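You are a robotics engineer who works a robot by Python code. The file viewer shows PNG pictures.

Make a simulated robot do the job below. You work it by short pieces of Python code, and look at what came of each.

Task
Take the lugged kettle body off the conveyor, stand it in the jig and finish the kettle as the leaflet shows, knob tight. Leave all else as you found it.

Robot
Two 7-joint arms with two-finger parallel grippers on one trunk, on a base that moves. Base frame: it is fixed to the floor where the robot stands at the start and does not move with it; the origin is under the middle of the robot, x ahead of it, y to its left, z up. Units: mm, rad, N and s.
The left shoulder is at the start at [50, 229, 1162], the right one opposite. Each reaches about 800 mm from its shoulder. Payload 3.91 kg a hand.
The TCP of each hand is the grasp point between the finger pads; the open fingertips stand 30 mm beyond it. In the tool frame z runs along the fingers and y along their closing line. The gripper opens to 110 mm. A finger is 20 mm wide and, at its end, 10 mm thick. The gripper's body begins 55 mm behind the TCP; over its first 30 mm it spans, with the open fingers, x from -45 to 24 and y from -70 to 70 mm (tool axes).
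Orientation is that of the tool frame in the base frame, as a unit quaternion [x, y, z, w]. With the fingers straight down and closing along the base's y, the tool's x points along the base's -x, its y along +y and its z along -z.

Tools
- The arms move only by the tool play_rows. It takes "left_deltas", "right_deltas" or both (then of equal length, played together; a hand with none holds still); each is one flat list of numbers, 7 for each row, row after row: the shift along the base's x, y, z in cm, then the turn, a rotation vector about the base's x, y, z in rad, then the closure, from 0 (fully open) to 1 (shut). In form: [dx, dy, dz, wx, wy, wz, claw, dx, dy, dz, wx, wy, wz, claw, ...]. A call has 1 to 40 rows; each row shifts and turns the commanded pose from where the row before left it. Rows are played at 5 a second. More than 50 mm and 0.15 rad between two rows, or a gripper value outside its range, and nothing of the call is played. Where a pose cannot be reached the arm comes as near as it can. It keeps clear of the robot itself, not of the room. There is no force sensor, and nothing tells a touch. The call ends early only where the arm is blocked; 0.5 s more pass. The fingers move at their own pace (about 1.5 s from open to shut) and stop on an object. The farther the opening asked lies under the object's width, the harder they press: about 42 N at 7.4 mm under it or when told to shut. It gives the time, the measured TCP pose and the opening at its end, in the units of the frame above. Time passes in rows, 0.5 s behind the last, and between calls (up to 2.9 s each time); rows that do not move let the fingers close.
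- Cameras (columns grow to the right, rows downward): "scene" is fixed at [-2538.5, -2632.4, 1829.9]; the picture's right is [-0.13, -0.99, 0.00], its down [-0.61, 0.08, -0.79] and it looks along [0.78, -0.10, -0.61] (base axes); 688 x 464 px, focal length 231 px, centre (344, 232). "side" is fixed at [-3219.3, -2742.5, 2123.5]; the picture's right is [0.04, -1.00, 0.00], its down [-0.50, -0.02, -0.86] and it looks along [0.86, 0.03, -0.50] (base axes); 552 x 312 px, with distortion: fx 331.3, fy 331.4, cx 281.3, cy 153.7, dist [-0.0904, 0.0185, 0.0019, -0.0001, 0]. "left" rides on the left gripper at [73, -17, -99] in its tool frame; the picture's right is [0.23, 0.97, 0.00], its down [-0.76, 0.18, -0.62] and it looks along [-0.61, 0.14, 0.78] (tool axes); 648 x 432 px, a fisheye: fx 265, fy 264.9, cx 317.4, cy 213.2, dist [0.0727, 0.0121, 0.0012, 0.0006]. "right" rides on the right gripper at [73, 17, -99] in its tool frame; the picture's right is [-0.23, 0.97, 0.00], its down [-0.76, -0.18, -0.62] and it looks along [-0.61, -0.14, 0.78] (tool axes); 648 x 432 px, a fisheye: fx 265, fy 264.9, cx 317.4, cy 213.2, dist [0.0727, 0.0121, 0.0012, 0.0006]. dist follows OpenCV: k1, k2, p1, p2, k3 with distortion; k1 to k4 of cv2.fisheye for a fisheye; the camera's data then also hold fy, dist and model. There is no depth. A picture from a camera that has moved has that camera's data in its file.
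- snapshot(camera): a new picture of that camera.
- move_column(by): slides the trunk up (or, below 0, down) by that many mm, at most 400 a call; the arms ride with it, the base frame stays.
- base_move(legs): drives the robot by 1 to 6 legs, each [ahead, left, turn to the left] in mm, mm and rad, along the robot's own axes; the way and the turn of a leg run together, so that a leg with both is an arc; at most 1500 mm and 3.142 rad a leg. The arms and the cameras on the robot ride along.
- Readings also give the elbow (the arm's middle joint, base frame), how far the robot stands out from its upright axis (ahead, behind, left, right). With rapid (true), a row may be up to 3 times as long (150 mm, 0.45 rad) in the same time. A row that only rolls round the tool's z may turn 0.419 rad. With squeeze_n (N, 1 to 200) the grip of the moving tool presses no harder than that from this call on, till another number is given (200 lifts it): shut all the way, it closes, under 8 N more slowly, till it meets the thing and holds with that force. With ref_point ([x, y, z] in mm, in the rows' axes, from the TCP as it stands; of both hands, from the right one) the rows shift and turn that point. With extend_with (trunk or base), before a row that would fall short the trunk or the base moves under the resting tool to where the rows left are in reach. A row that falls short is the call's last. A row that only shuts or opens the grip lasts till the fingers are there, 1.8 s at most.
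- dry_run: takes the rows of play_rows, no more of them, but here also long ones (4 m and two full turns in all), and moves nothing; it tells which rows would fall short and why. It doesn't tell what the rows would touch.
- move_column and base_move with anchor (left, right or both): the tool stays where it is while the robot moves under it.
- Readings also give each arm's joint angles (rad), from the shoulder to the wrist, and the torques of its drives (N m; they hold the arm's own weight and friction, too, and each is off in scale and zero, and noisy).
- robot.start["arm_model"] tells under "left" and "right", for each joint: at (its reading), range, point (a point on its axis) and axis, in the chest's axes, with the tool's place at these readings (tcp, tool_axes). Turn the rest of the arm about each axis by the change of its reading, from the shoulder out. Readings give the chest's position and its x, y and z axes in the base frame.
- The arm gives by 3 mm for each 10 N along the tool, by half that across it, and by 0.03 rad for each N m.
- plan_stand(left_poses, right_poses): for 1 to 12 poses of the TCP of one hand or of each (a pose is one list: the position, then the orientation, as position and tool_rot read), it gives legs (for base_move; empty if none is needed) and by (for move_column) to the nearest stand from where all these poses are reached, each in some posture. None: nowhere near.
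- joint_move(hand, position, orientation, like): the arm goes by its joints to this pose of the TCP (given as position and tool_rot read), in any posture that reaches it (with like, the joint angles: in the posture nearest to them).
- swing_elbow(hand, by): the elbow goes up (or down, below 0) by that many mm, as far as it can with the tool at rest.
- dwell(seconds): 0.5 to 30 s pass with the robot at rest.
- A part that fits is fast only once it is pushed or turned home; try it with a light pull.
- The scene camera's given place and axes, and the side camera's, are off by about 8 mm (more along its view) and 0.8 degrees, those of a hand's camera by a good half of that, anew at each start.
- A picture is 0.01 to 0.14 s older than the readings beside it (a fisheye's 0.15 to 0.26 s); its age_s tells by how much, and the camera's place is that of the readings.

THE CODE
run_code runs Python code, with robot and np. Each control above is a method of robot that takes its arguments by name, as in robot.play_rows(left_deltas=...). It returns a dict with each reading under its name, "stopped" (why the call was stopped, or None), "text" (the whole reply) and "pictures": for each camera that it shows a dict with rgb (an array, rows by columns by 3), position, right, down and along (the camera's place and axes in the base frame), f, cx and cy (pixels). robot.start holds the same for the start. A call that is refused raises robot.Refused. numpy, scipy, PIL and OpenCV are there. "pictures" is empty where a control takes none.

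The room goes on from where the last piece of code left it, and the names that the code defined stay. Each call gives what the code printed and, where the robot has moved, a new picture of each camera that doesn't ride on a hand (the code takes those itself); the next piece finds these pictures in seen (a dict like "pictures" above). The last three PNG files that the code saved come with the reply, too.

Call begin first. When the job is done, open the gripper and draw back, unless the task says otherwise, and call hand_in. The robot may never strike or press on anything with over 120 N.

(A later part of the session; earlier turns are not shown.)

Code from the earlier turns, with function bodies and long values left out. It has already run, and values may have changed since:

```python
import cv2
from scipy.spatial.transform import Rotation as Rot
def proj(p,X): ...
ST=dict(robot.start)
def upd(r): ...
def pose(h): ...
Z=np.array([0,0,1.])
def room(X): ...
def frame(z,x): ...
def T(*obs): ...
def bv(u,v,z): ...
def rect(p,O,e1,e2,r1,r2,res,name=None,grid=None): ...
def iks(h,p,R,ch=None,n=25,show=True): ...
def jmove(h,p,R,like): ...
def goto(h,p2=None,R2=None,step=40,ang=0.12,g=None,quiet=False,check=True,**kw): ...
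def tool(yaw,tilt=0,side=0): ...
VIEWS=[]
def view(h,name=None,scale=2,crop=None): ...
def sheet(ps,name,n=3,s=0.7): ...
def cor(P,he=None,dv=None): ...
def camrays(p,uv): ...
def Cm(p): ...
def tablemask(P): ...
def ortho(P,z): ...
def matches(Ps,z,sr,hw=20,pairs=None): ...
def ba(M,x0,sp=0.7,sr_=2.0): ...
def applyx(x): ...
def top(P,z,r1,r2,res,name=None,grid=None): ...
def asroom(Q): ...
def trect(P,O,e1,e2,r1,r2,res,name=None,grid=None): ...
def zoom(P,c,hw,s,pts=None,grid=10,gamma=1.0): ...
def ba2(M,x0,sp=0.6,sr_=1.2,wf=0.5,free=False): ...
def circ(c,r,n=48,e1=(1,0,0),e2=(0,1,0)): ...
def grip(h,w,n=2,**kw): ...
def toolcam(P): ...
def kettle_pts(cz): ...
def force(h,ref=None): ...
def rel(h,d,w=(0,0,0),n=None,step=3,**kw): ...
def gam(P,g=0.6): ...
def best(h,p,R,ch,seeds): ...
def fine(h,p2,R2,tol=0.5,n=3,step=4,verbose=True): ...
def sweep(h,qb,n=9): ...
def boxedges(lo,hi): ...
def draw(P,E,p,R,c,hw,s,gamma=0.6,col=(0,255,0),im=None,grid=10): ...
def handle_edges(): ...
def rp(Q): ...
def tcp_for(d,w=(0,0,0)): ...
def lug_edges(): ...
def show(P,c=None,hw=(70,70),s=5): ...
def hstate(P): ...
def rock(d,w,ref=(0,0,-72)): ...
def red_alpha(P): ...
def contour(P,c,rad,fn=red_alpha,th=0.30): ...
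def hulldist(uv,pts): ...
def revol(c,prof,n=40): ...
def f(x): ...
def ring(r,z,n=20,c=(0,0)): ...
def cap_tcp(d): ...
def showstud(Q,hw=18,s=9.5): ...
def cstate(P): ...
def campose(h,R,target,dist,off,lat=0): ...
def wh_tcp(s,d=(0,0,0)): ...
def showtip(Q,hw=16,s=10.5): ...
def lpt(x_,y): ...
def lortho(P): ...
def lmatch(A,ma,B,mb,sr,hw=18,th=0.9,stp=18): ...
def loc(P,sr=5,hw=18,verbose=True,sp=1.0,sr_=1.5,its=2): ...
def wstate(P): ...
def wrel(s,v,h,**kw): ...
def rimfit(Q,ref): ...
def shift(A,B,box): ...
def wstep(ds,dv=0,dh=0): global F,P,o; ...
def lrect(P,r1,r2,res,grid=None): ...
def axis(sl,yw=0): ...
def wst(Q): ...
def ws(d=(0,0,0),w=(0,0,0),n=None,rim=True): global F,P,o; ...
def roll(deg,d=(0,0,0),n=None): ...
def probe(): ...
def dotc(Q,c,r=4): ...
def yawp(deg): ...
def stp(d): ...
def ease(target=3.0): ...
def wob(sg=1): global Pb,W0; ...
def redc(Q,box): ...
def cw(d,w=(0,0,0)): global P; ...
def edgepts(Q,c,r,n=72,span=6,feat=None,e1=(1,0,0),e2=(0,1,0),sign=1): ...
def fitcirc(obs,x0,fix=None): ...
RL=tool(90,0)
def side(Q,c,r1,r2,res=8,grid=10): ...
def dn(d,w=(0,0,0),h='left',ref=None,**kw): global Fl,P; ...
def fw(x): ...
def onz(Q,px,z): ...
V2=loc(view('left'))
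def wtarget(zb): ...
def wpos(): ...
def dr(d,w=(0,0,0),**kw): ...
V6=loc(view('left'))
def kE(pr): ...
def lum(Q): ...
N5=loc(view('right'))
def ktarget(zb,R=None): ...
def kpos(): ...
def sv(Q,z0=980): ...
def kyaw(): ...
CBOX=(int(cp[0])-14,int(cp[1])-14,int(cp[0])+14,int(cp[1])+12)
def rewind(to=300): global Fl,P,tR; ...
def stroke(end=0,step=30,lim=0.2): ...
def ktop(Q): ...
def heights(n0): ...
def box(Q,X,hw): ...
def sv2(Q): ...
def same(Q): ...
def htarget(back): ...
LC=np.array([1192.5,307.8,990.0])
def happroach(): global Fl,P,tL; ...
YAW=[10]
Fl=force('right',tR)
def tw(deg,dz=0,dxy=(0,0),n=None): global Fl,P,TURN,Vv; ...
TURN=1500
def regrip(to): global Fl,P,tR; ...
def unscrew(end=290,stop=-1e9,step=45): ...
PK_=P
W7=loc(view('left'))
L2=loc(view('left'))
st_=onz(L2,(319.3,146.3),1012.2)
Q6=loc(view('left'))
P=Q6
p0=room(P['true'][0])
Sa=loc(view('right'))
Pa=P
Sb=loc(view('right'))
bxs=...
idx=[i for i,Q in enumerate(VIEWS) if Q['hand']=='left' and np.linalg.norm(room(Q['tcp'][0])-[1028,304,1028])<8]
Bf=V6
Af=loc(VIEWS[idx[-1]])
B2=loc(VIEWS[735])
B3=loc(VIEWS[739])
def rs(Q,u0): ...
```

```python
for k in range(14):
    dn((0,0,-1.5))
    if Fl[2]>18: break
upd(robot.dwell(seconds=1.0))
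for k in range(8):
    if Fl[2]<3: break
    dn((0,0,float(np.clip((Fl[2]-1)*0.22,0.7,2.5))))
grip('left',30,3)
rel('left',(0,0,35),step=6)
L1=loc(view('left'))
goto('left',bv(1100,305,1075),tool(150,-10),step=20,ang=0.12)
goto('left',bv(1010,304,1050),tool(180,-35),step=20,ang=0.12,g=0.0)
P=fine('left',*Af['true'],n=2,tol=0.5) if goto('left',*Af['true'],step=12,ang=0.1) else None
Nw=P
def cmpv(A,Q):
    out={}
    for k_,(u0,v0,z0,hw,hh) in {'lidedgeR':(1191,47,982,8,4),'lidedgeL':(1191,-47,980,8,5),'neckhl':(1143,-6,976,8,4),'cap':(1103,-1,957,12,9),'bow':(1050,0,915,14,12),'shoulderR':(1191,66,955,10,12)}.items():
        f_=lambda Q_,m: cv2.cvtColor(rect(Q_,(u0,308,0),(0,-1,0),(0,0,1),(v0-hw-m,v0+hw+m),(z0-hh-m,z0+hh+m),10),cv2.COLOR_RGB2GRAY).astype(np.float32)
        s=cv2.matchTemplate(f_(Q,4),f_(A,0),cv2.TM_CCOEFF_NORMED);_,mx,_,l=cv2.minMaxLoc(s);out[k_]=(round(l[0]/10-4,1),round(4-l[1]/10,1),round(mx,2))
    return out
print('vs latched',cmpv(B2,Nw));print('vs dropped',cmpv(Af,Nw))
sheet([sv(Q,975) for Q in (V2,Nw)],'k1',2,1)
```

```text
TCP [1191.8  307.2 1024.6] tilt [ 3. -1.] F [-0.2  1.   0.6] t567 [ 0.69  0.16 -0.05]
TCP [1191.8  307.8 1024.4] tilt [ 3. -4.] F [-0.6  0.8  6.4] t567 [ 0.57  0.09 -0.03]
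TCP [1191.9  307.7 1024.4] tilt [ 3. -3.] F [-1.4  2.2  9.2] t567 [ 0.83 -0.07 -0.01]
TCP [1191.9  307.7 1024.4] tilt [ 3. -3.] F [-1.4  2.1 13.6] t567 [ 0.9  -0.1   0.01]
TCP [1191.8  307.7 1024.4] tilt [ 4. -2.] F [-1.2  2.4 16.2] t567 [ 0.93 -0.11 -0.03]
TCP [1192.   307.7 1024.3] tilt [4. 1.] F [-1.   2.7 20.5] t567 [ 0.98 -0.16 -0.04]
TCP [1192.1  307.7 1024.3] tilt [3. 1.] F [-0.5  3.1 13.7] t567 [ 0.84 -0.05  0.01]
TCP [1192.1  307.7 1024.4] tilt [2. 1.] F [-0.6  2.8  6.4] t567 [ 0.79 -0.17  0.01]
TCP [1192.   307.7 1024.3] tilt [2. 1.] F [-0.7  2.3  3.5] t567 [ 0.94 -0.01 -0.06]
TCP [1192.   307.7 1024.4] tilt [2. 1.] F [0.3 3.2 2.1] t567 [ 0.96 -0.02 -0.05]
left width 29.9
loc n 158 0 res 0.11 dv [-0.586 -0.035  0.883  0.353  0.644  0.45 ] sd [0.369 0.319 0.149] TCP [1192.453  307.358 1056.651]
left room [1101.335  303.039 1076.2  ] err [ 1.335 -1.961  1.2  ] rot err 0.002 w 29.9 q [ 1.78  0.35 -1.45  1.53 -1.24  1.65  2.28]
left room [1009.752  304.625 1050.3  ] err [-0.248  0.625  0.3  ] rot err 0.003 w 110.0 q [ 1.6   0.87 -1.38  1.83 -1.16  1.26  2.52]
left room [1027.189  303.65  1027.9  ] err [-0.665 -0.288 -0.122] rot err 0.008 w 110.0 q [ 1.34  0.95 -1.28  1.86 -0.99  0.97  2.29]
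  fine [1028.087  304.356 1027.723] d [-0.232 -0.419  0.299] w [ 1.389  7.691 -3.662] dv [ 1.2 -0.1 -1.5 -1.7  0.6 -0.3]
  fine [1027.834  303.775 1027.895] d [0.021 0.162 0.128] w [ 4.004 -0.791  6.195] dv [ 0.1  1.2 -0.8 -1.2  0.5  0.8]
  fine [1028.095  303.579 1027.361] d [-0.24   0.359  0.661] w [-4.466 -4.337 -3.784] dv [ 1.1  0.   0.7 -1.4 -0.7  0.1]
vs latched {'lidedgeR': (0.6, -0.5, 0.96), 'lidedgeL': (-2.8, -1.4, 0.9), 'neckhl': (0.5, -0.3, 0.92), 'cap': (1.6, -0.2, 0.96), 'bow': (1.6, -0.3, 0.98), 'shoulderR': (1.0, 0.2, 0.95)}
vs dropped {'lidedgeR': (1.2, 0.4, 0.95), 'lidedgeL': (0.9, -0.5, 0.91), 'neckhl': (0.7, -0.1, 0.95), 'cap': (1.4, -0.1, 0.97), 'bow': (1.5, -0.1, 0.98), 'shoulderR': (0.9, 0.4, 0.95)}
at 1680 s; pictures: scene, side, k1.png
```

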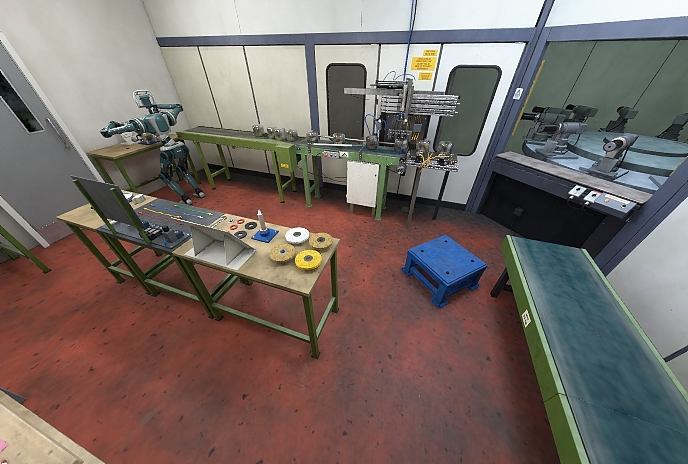

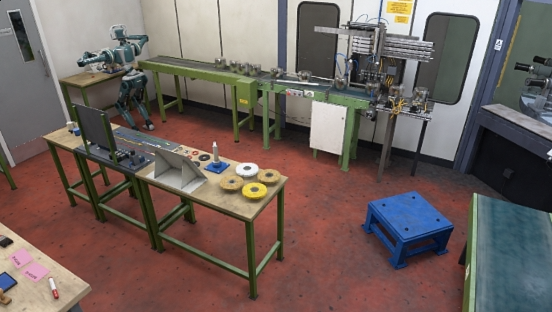

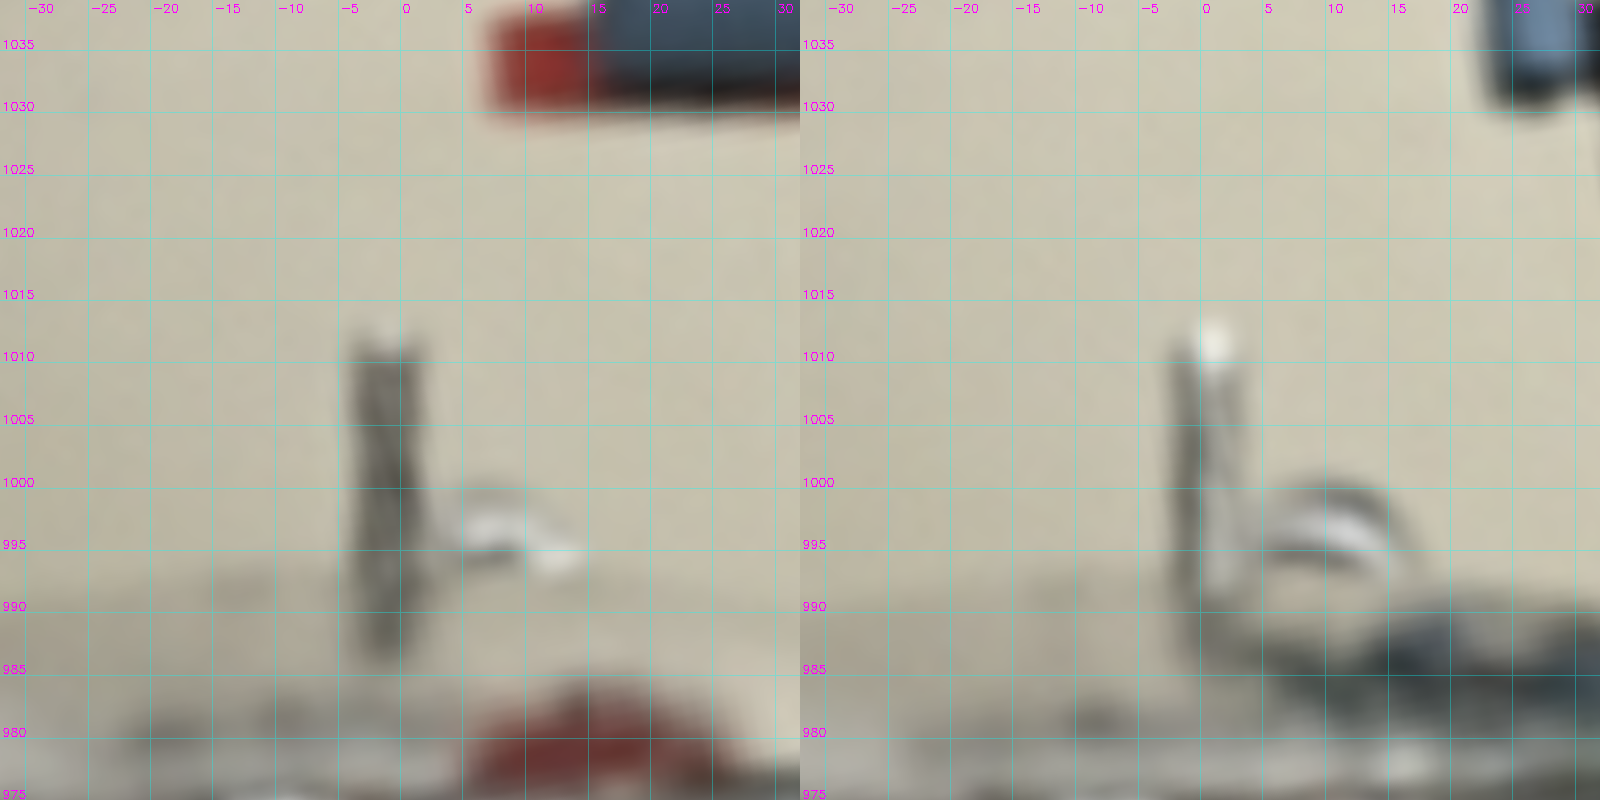

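```python
wc=onz(W7,dotc(W7,(316,167.6),8),828.6);print(wc)
goto('left',bv(990,304,1060),tool(170,-25),step=20,ang=0.12,g=1-54/110)
goto('left',bv(920,325,1040),RL,step=20,ang=0.14)
goto('left',bv(wc[0],wc[1],885),RL,step=20)
P=fine('left',bv(wc[0],wc[1],872),RL,n=2)
wc=onz(P,dotc(P,dotc(P,proj(P,bv(*wc))[0],8),8),828.6);print(wc)
P=fine('left',bv(wc[0],wc[1],852.3),RL,n=3,tol=0.4)
tL=force('left')
grip('left',0,2,squeeze_n=6);grip('left',0,2,squeeze_n=200)
W4=loc(view('left'));h4=dotc(W4,dotc(W4,(315.5,189),9),9);pt,Rt=W4['true'];HT=Rt.inv().apply(bv(*onz(W4,h4,828.6))-pt);WAX=Rt.inv().apply([0,0,-1]);print('hole in tool',HT,WAX,h4)
rel('left',(0,0,8),step=2);rel('left',(0,0,30),step=6)
W5=loc(view('left'))
goto('left',bv(wc[0],wc[1],1075),RL,step=25)
goto('left',bv(1192,280,1068),RL,step=20)
L2=loc(view('left'))
g=bv(1192.2,307.5,1012.8)
sheet([zoom(W4,(317,180),(40,40),6,gamma=0.8),zoom(W5,(317,180),(40,40),6,gamma=0.8)]+[zoom(Q,proj(Q,g)[0],(15,15),16,pts=proj(Q,circ(room(g),3,8)),gamma=0.9,grid=5) for Q in (L1,L2)],'n1',4,1)
print([proj(Q,g) for Q in (L1,L2,Nw)])
```

```text
[900.221 330.83  828.6  ]
left room [ 989.042  303.648 1059.3  ] err [-0.958 -0.352 -0.7  ] rot err 0.007 w 53.3 q [ 1.66  0.81 -1.38  1.75 -1.16  1.49  2.38]
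left room [ 920.096  326.238 1038.4  ] err [ 0.096  1.238 -1.6  ] rot err 0.003 w 53.3 q [ 1.66  0.78 -1.42  1.72 -1.46  1.77  0.96]
left room [900.123 330.087 885.3  ] err [-0.098 -0.743  0.3  ] rot err 0.003 w 53.3 q [ 1.41  0.83 -1.53  1.74 -1.7   1.5   0.91]
  fine [900.786 329.417 885.215] d [ -0.565   1.413 -13.215] w [-3.215  0.105 -3.844] dv [ 0.9 -0.8 -0.3  0.4  0.6  1. ]
  fine [900.251 330.746 872.117] d [-0.03   0.084 -0.117] w [-3.066  0.043 -3.944] dv [ 0.5  0.2 -0.1 -0.1 -1.1 -0.1]
  fine [900.027 330.999 872.336] d [ 0.194 -0.169 -0.336] w [5.367 3.518 4.004] dv [ 0.  -1.3  0.   0.7  0.5  0.2]
[900.206 330.81  828.6  ]
  fine [900.205 330.964 872.263] d [  0.001  -0.155 -19.963] w [5.296 3.583 4.771] dv [ 0.1 -1.4 -0.   0.8  0.5 -0.3]
  fine [899.744 331.489 852.736] d [ 0.462 -0.679 -0.436] w [-3.044 -0.417 -3.992] dv [ 0.6 -0.1 -0.6 -0.  -0.1  0.6]
  fine [900.018 330.539 851.822] d [0.188 0.27  0.478] w [-3.318 -0.652 -4.188] dv [ 0.7 -0.4  0.6 -0.3 -0.2  0.7]
  fine [899.84  330.854 852.935] d [ 0.366 -0.044 -0.635] w [4.674 2.83  4.177] dv [-0.2 -0.6 -1.5 -0.   0.1 -0.5]
left width 36.8
left width 36.2
loc n 102 0 res 0.25 dv [ 0.354  0.454  0.587  0.28  -0.674  0.295] sd [0.102 0.08  0.088] TCP [900.139 331.721 852.909]
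hole in tool [-0.567  0.142 24.315] [0.009 0.005 1.   ] (np.float64(315.3947539915282), np.float64(188.41756272401435))
loc n 153 0 res 0.23 dv [-0.421 -0.107  0.413  0.535  0.    -0.614] sd [0.106 0.105 0.097] TCP [900.927 330.994 891.235]
left room [ 897.564  328.042 1074.9  ] err [-2.642 -2.768 -0.1  ] rot err 0.009 w 36.2 q [ 1.78  0.8  -1.44  1.66 -1.39  1.83  0.89]
left room [1195.422  281.942 1066.4  ] err [ 3.422  1.942 -1.6  ] rot err 0.007 w 36.2 q [ 1.81  0.02 -1.47  1.38 -1.36  1.71  1.39]
loc n 181 0 res 0.15 dv [ 0.666  1.047  0.307  0.864 -0.092 -2.128] sd [0.37  0.311 0.136] TCP [1195.906  282.755 1066.571]
[array([[314.972, 170.535]]), array([[318.527, 128.009]]), array([[301.609, 190.229]])]
at 1706 s; pictures: scene, side, n1.png
```

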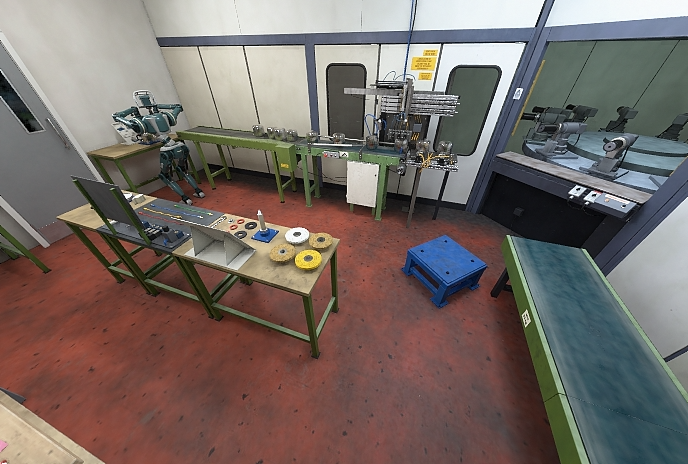

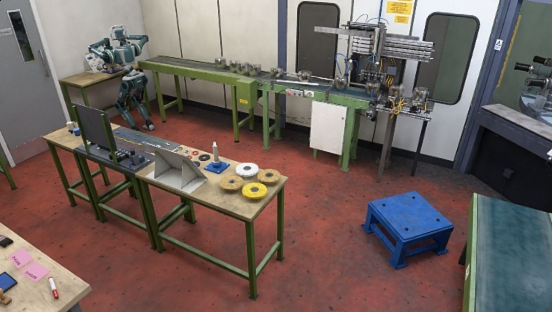

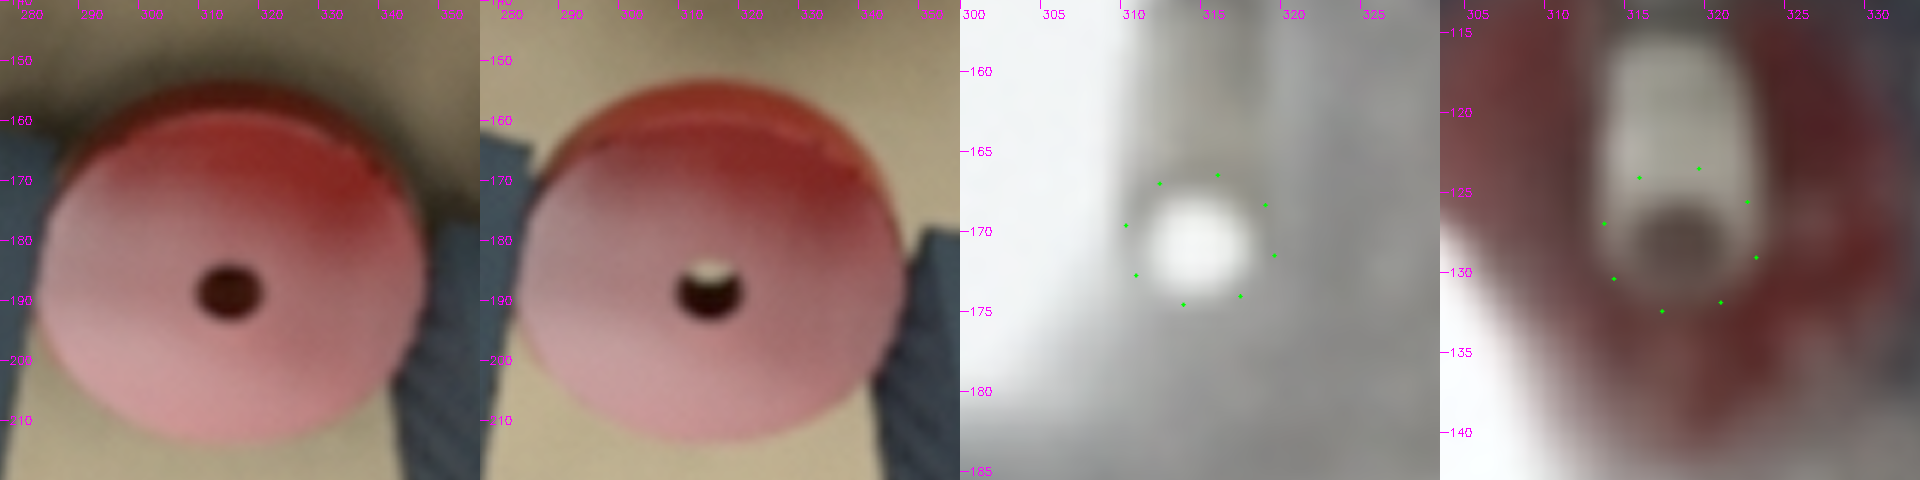

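```python
STUD,e_=T((L1,314.8,171.0),(L2,318.4,128.4),(Nw,301.7,190.4));print(STUD,e_)
RWs=frame(-Z,RL.apply([1,0,0]))*Rot.align_vectors([[0,0,1]],[WAX])[0]
goto('left',wtarget(1026),RWs,step=8)
P=fine('left',wtarget(1017),RWs,n=3,tol=0.35)
rel('left',(0,0,-1),n=1);tL=force('left');P=loc(view('left'),verbose=False);Fl=np.zeros(3);Pb=P
for k in range(26):
    e=STUD[:2]-wpos()[:2];z_=wpos()[2]
    dn((*(np.clip(e*0.6,-0.5,0.5) if Fl[2]<3 else (0,0)),-1.2 if z_>1009 else (-2.8 if z_>996.5 else -1.4)))
    if wpos()[2]>995 and Fl[2]>3.5: print('early');break
    if Fl[2]>10: break
print(np.round(wpos(),1))
sheet([zoom(Pb,(317,180),(40,40),9,gamma=0.8),zoom(P,(317,180),(40,40),9,gamma=0.8)],'n1',2,1)
```

```text
[1192.134  307.43  1013.063] [0.1, 0.1, 0.2]
left room [1192.729  308.832 1059.6  ] err [0.614 0.612 1.191] rot err 0.006 w 36.2 q [ 1.8  -0.   -1.49  1.27 -1.37  1.72  1.3 ]
  fine [1191.361  308.411 1058.617] d [ 0.755 -0.191 -9.208] w [ 0.134 -6.413 -3.334] dv [-0.  -0.9  0.4  0.4 -0.4  0.7]
  fine [1192.008  308.329 1050.287] d [ 0.107 -0.109 -0.878] w [-2.777  1.719 -3.179] dv [ 0.6 -0.7  0.6  0.1 -1.3  1.4]
  fine [1192.257  308.308 1049.305] d [-0.142 -0.088  0.104] w [-2.607  1.522  5.664] dv [-0.1 -0.4  0.1  0.4 -0.6  1. ]
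  fine [1191.908  307.918 1049.651] d [ 0.207  0.302 -0.242] w [ 3.44  -2.035 -0.242] dv [-1.2  0.1  0.3  0.8  0.2 -1.6]
TCP [1192.9  308.7 1047.5] tilt [ -7. -14.] F [-1.6 -1.  -0.1] t567 [ 0.1   0.04 -0.09]
TCP [1191.7  308.2 1046.4] tilt [ -7. -14.] F [-0.7 -0.6 -0.1] t567 [ 0.09  0.08 -0.02]
TCP [1191.8  308.1 1045.4] tilt [ -7. -13.] F [-0.2 -0.   0.2] t567 [ 0.08  0.07 -0.03]
TCP [1191.6  307.9 1044.3] tilt [ -7. -12.] F [-0.3 -0.4 -0.2] t567 [ 0.08  0.06 -0.03]
TCP [1192.8  308.6 1043.2] tilt [ -7. -14.] F [-1.4 -1.5 -0.1] t567 [ 0.1   0.06 -0.04]
TCP [1191.7  308.2 1041.1] tilt [ -7. -14.] F [-0.2  0.1  0.2] t567 [ 0.1   0.08 -0.05]
TCP [1191.7  308.2 1038.7] tilt [ -7. -14.] F [-0.3 -0.3  0.2] t567 [ 0.09  0.05 -0.06]
TCP [1192.5  308.2 1035.8] tilt [ -7. -12.] F [-1.7 -1.1 -0. ] t567 [ 0.1   0.07 -0.02]
TCP [1192.1  308.1 1033. ] tilt [ -7. -13.] F [-0.2 -0.2  0.3] t567 [ 0.07  0.06 -0.01]
TCP [1191.8  308.4 1030.2] tilt [ -6. -14.] F [-0.7 -0.5  0.1] t567 [ 0.1   0.08 -0.02]
TCP [1192.3  307.9 1027.3] tilt [ -7. -14.] F [-1.8 -0.6 -1.2] t567 [0.1  0.03 0.  ]
TCP [1192.3  307.6 1025.8] tilt [ -7. -12.] F [-1.3 -0.2  0.7] t567 [ 0.09  0.06 -0.01]
TCP [1192.6  307.9 1025.2] tilt [ -6. -12.] F [-0.6  0.2  3.8] t567 [ 0.15  0.02 -0.04]
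TCP [1192.9  308.1 1025.2] tilt [ -5. -11.] F [-3.  -2.   4.4] t567 [ 0.02 -0.05 -0.03]
TCP [1192.9  308.  1025.2] tilt [ -5. -11.] F [-1.3 -0.6 10.4] t567 [ 0.07 -0.07 -0.01]
[1193.   307.2  992.8]
at 1728 s; pictures: scene, side, n1.png
```

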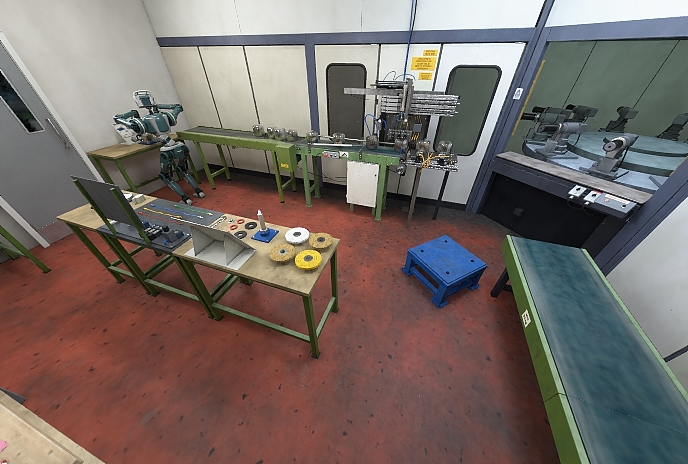

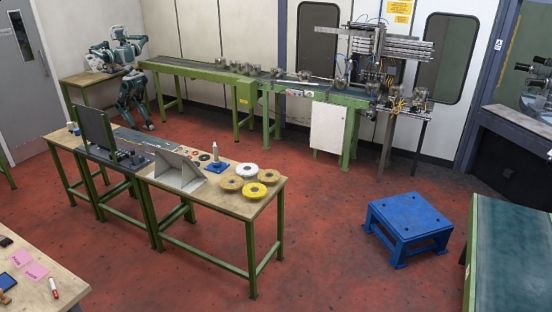

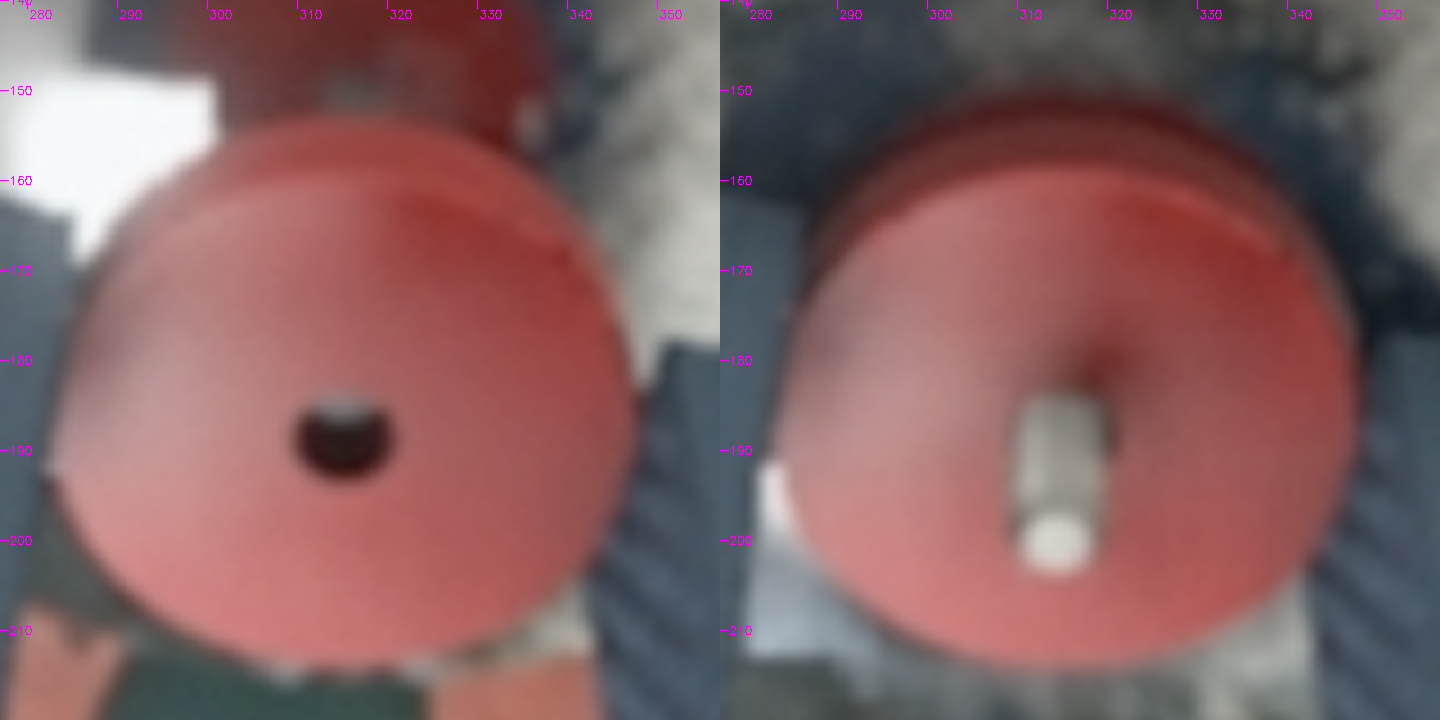

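```python
dn((0,0,1.8))
grip('left',56,3)
rel('left',(0,0,32),step=5)
L1=loc(view('left'))
goto('left',bv(1100,305,1075),tool(150,-10),step=20,ang=0.12)
goto('left',bv(1010,304,1050),tool(180,-35),step=20,ang=0.12,g=0.0)
goto('left',*Af['true'],step=12,ang=0.1)
goto('right',bv(1400,280,1100),tool(60,0),step=25,ang=0.14)
goto('right',bv(1290,309,1095),tool(150,0),step=25,ang=0.14)
goto('right',bv(1230,309,1090),tool(210,0),step=25,ang=0.14)
goto('right',bv(1192,307.5,1082),tool(270,0),step=25,ang=0.14)
P0_=loc(view('right'));Vv=loc(view('left'))
print('in hand vs first grip',shift(N5,P0_,(300,160,342,200)),shift(PK_,P0_,(300,160,342,200)))
sheet([zoom(L1,proj(L1,bv(*STUD))[0],(20,20),20,gamma=0.8,pts=proj(L1,circ(STUD,3,12)),grid=5),zoom(P0_,(321,150),(20,20),20,gamma=0.8,pts=proj(P0_,circ(STUD,3,12)),grid=5)],'n1',2,1)
sheet([zoom(N5,(321,180),(40,40),10,gamma=0.6),zoom(P0_,(321,180),(40,40),10,gamma=0.6)],'n2',2,1)
```

```text
TCP [1192.4  308.4 1025.2] tilt [ -4. -12.] F [-1.3 -2.   4.4] t567 [-0.27  0.    0.01]
left width 56.1
loc n 174 0 res 0.14 dv [-0.45  -0.318 -0.089  0.51  -0.319  0.471] sd [0.362 0.311 0.135] TCP [1192.585  308.292 1055.009]
left room [1100.455  305.95  1074.   ] err [ 0.455  0.95  -1.   ] rot err 0.006 w 56.1 q [ 1.8   0.35 -1.48  1.52 -1.22  1.65  2.27]
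left room [1010.114  305.473 1050.1  ] err [0.114 1.473 0.1  ] rot err 0.006 w 109.9 q [ 1.6   0.87 -1.37  1.83 -1.15  1.27  2.53]
left room [1026.255  304.638 1029.2  ] err [-1.6    0.701  1.178] rot err 0.004 w 109.9 q [ 1.36  0.95 -1.28  1.87 -1.    0.98  2.31]
right room [1398.265  278.678 1101.6  ] err [-1.735 -1.322  1.6  ] rot err 0.003 w 28.2 q [ 2.27  0.97 -1.96  1.82 -1.16  1.68  1.31]
right room [1289.602  310.083 1095.7  ] err [-0.398  1.083  0.7  ] rot err 0.006 w 28.2 q [ 2.07  0.67 -1.75  1.68 -1.17  1.67 -0.06]
right room [1232.269  310.08  1089.8  ] err [ 2.269  1.08  -0.2  ] rot err 0.004 w 28.2 q [ 1.98  0.53 -1.65  1.65 -1.21  1.68 -0.97]
right room [1191.38   307.273 1081.5  ] err [-0.62  -0.227 -0.5  ] rot err 0.002 w 28.2 q [ 1.88  0.43 -1.54  1.61 -1.28  1.71 -1.94]
loc n 147 33 res 0.15 dv [0.149 1.508 0.057 0.239 0.722 0.141] sd [0.277 0.29  0.143] TCP [1190.205  306.988 1081.755]
loc n 0 101 res 0.16 dv [-0.296 -0.578 -1.94  -2.024  1.101  0.234] sd [0.354 0.313 0.344] TCP [1027.585  303.162 1028.283]
in hand vs first grip (array([ 0.33, -2.5 ]), 0.6) (array([-0.17, -0.17]), 0.96)
at 1747 s; pictures: scene, side, n1.png, n2.png
```

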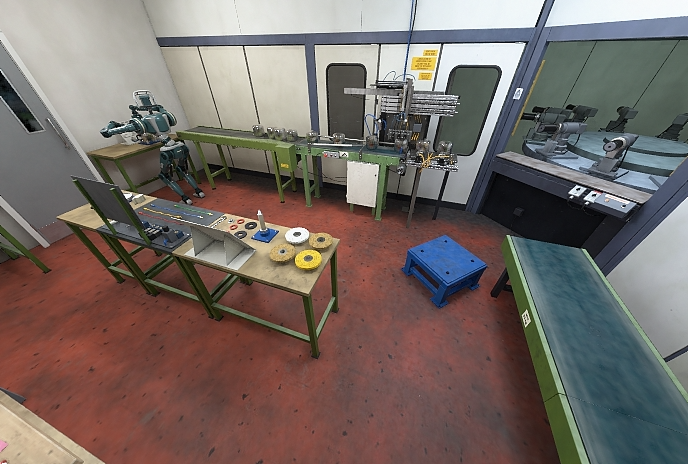

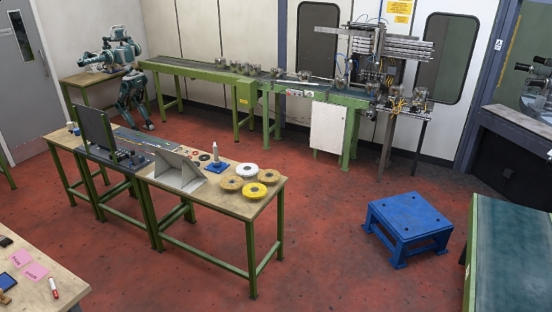

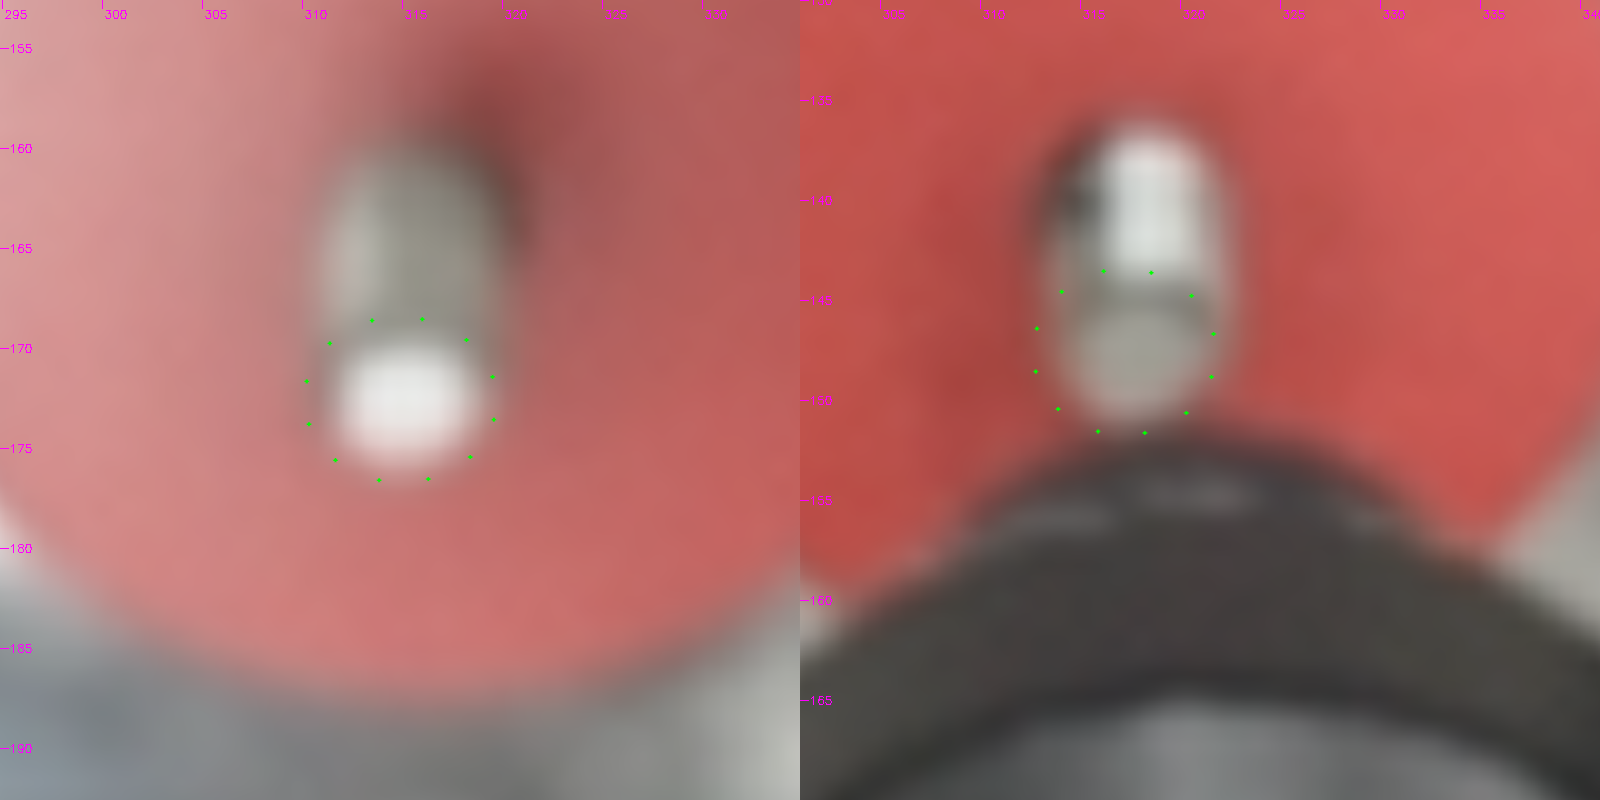

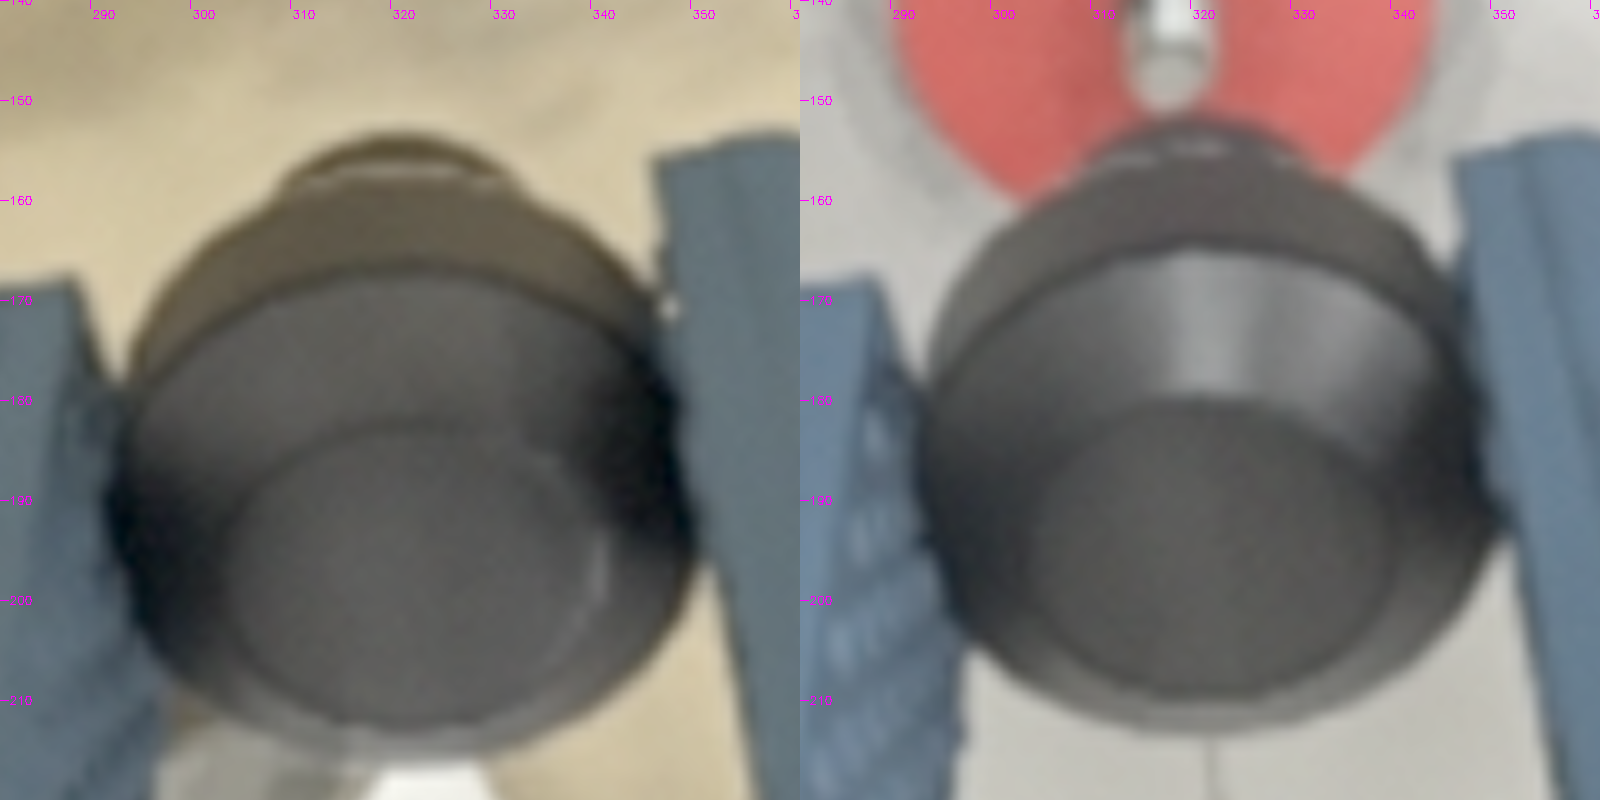

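```python
KB=np.array([-0.2,0.15,43.9]);STUD=np.array([1191.7,307.4,1013.]);RK=tool(270,0)
goto('right',ktarget(1024),RK,step=6)
P=fine('right',ktarget(1016.5),RK,n=4,tol=0.35)
print(kpos())
Vv=loc(view('left'),verbose=False)
sheet([zoom(P,(321,170),(40,40),10,gamma=0.8),sv(Vv)],'n1',2,1)
```

```text
right room [1192.898  306.685 1068.1  ] err [ 1.048 -0.515  0.2  ] rot err 0.003 w 28.2 q [ 1.86  0.44 -1.56  1.63 -1.3   1.69 -1.93]
  fine [1190.941  306.617 1067.987] d [ 0.909  0.583 -7.587] w [ 2.57  -1.36   1.771] dv [-0.7  0.3  2.  -0.7  0.7  2.5]
  fine [1192.297  306.503 1061.072] d [-0.447  0.697 -0.672] w [-9.214  4.155  1.024] dv [ 0.7  0.1  0.3 -1.9 -0.5  0.6]
  fine [1192.016  307.816 1060.013] d [-0.166 -0.616  0.387] w [ 1.906 -1.121  1.342] dv [ 0.7 -0.1  0.5 -1.1  0.4  0.4]
  fine [1191.074  307.521 1060.041] d [ 0.776 -0.321  0.359] w [ 2.118 -1.207 -7.619] dv [ 0.1  0.3  0.4 -0.8  0.9 -0.9]
  fine [1192.428  306.848 1060.979] d [-0.578  0.352 -0.579] w [ 1.802 -1.196  1.324] dv [-0.6  0.8  1.  -0.7  0.6  1.8]
[1192.226  306.969 1017.079]
at 1753 s; pictures: scene, side, n1.png
```

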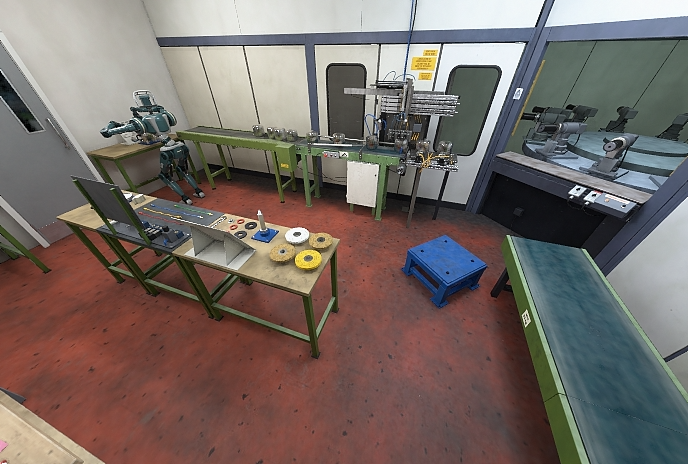

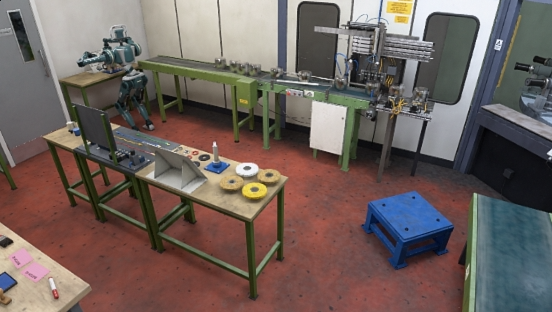

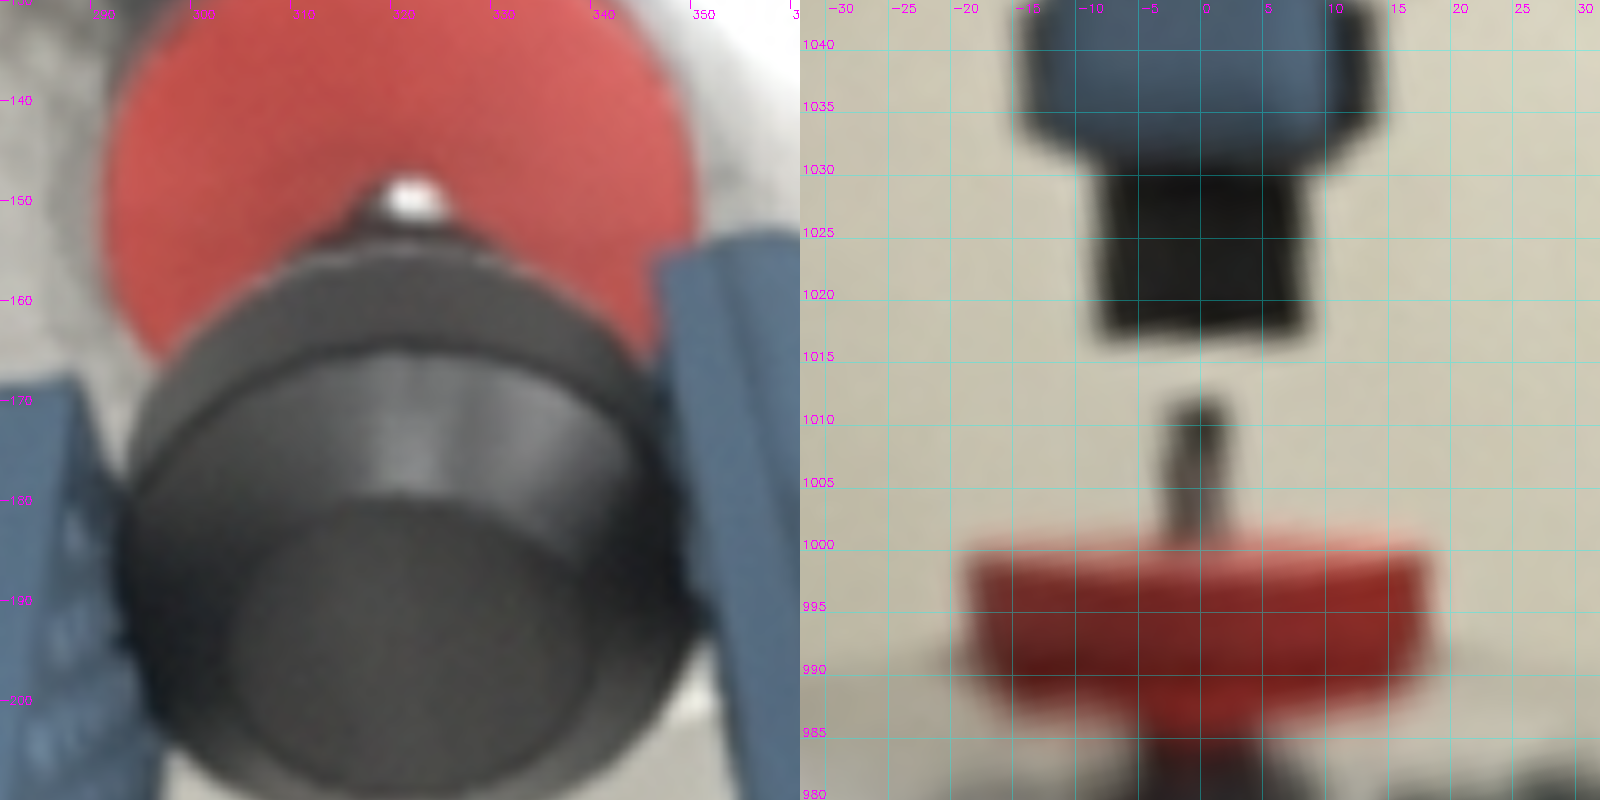

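```python
tR=force('right');Pb=P;Fl=np.zeros(3)
for k in range(16):
    e=STUD[:2]-kpos()[:2]
    dr((*(np.clip(e*0.6,-0.5,0.5) if Fl[2]<2.5 else (0,0)),-1.1))
    if Fl[2]>4: break
print(np.round(kpos(),1))
Vb=loc(view('left'),verbose=False);Vv=Vb;n0=len(VIEWS)
def tw(deg,dz=0,dxy=(0,0),n=None):
    global P,Fl,TURN,Vv
    n=n or max(2,int(np.ceil(abs(deg)/6)))
    rel('right',(dxy[0],dxy[1],dz),(0,0,-np.radians(deg)),n=n);TURN+=deg;YAW[0]-=deg
    Fl=force('right',tR);t7=force('right')[6];P=loc(view('right'),verbose=False);Vv=view('left')
    print('turn',TURN,'yaw %.0f'%kyaw(),'knob',np.round(kpos(),1),'F',Fl,'t7 %.2f'%t7,'cap px',shift(Vb,Vv,CBOX)[0]);return t7
def screw(end=60,step=40,lim=0.16,stop=1e9,fz=2.5):
    while YAW[0]>end+1 and TURN<stop:
        d_=min(step,YAW[0]-end,stop-TURN);t7=tw(d_,dz=float(np.clip((Fl[2]-fz)*0.12,-0.4,0.3))-d_/360)
        if t7>lim: print('TORQUE UP');return True
    return False
TURN=0;YAW=[270]
if kpos()[2]<1006: screw(60,35,fz=4.5)
Vv=loc(view('left'),verbose=False)
sheet([sv(Vb),sv(Vv)],'n1',2,1)
```

```text
TCP [1191.9  307.6 1059.8] tilt [-1. -1.] F [ 0.4 -0.8  0.5] t567 [0.03 0.01 0.  ]
TCP [1192.1  307.6 1058.7] tilt [-1. -1.] F [-1.   0.7  0.8] t567 [0.02 0.01 0.  ]
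TCP [1192.5  306.5 1057.7] tilt [-1. -1.] F [-0.8  0.2  0.6] t567 [ 0.01  0.03 -0.01]
TCP [1191.5  306.5 1057.6] tilt [-1. -2.] F [ 0.5 -0.1 -0. ] t567 [ 0.    0.02 -0.01]
TCP [1191.1  307.6 1056.1] tilt [-1. -2.] F [ 0.4 -0.7  0.3] t567 [0.01 0.01 0.01]
TCP [1192.3  306.7 1055. ] tilt [-2. -1.] F [-1.2  0.7  0.6] t567 [-0.03  0.09  0.  ]
TCP [1192.3  307.  1053.9] tilt [-1. -2.] F [-0.5  0.7  0.9] t567 [0.03 0.04 0.  ]
TCP [1191.9  307.8 1052.9] tilt [-1. -2.] F [ 0.4 -1.   0.1] t567 [-0.05 -0.01  0.01]
TCP [1191.9  307.6 1051.8] tilt [-1. -1.] F [-1.   0.9  0.7] t567 [0.01 0.02 0.  ]
TCP [1192.   307.8 1050.7] tilt [-2. -2.] F [-1.   0.9  0.7] t567 [ 0.01  0.02 -0.01]
TCP [1192.   307.6 1049.7] tilt [-2. -2.] F [-1.   0.5  0.6] t567 [-0.01  0.02 -0.01]
TCP [1191.5  307.  1048.5] tilt [-1.  0.] F [ 0.1  0.3 -0. ] t567 [ 0.02 -0.14 -0.03]
TCP [1191.5  306.9 1048.4] tilt [-2.  1.] F [0.  0.  2.7] t567 [ 0.   -0.11  0.  ]
TCP [1191.5  306.9 1048.4] tilt [-2.  1.] F [-0.2  0.9  5.5] t567 [ 0.08 -0.09 -0.01]
[1191.3  307.1 1004.5]
turn 35 yaw -125 knob [1191.5  307.4 1003.9] F [-1.9 -1.1  4. ] t7 0.09 cap px [0. 0.]
turn 70 yaw -160 knob [1191.2  307.7 1003.4] F [-2.   2.2  6.5] t7 0.07 cap px [0.5  0.17]
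turn 105 yaw 165 knob [1191.7  307.9 1003.8] F [-0.5  1.2  4.6] t7 0.09 cap px [0.17 0.17]
turn 140 yaw 130 knob [1191.8  308.2 1004.3] F [-0.7 -0.2  4.3] t7 0.08 cap px [0.   0.17]
turn 175 yaw 95 knob [1192.3  307.5 1004.1] F [-0.7  0.4  4.7] t7 0.10 cap px [-0.5   0.17]
turn 210 yaw 60 knob [1192.4  307.1 1003.6] F [-1.4 -0.6  5.4] t7 0.10 cap px [-0.33  0.  ]
at 1782 s; pictures: scene, side, n1.png
```

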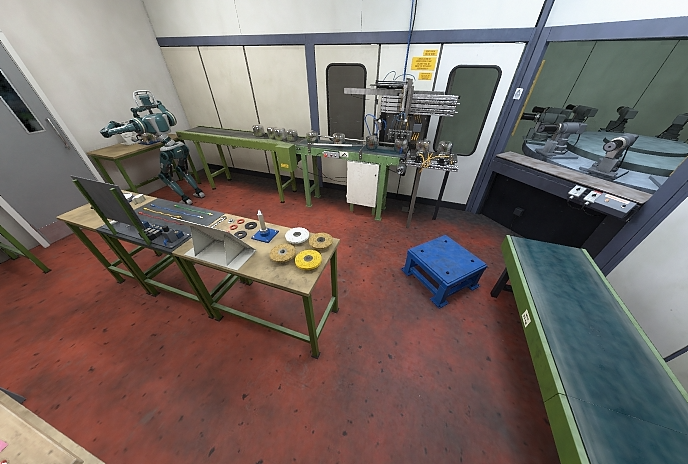

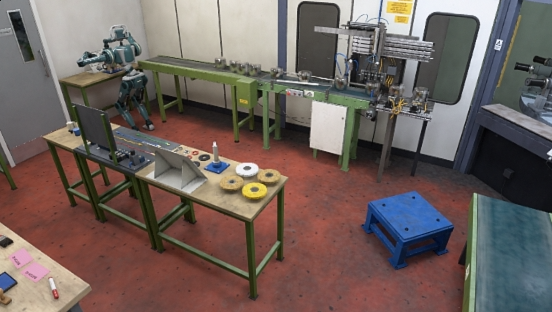

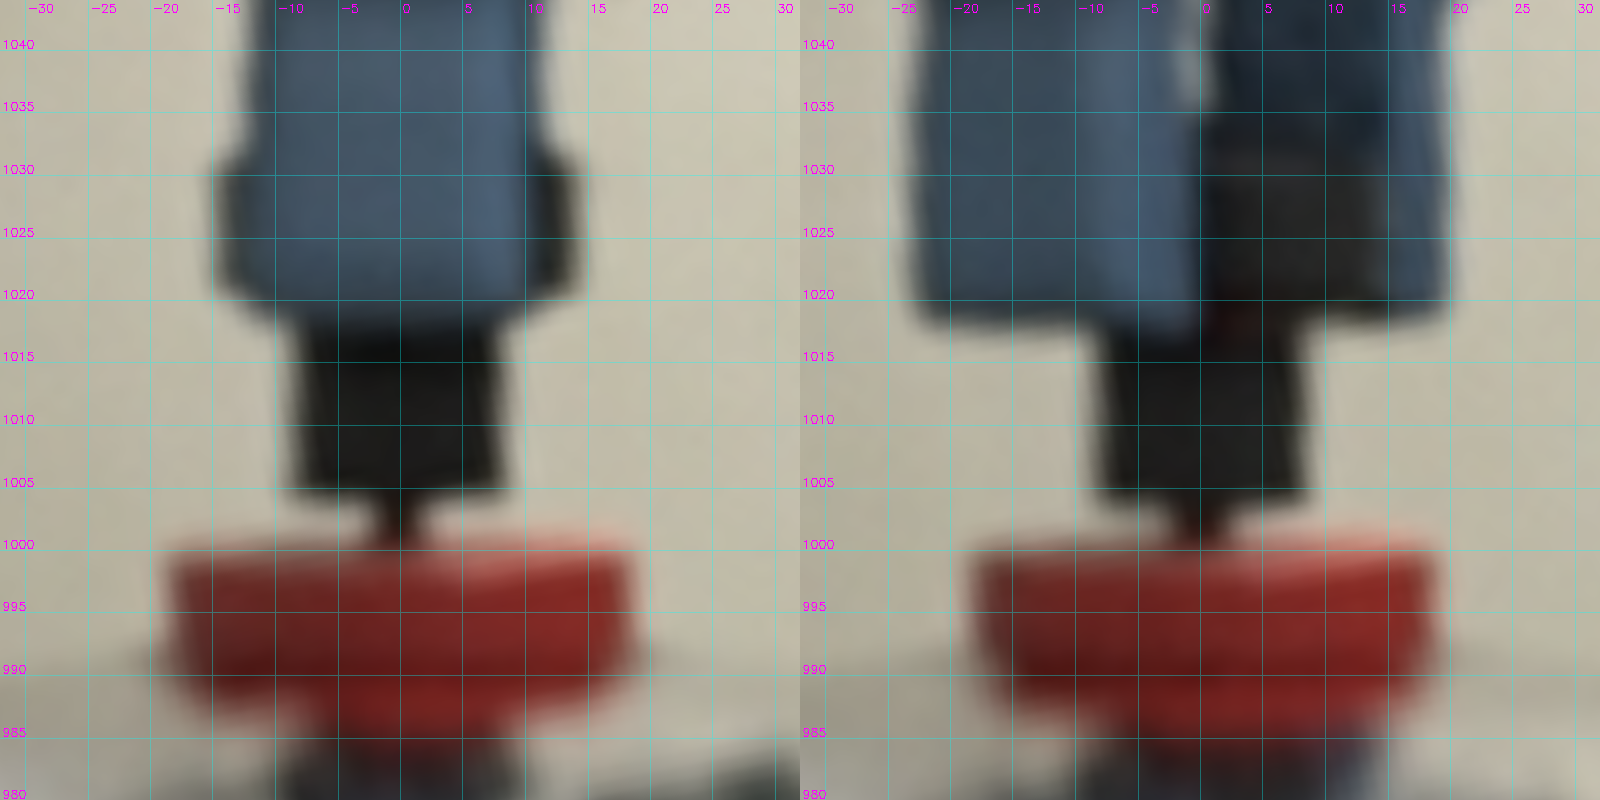

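```python
import inspect
print(TURN,YAW,KB,STUD,LC)
print(ST.keys())
print(pose('right'),pose('left'))
```

```text
210 [60] [-0.2   0.15 43.9 ] [1191.7  307.4 1013. ] [1192.5  307.8  990. ]
dict_keys(['stopped', 'text', 't', 'left_position', 'left_tool_rot', 'left_width', 'left_joint angles', 'left_joint torques', 'left_elbow', 'right_position', 'right_tool_rot', 'right_width', 'right_joint angles', 'right_joint torques', 'right_elbow', 'trunk travel left (down, up)', 'robot x, y, heading', 'stands out', 'chest position', 'chest axes', 'pictures', 'arm_model', "left joints allow a turn about the tool's z of", "right joints allow a turn about the tool's z of", 'right hand out of reach, approached as far as the arm can'])
(array([1205.7, -251.8, 1047.8]), Rotation.from_matrix(array([[ 0.831,  0.557,  0.001],
                            [ 0.557, -0.831,  0.002],
                            [ 0.002, -0.001, -1.   ]]))) (array([1055. , -181.8, 1029.1]), Rotation.from_matrix(array([[-0.514,  0.44 ,  0.736],
                            [ 0.255,  0.898, -0.359],
                            [-0.819,  0.003, -0.574]])))
at 1782 s; pictures: none, as the robot has not moved
```

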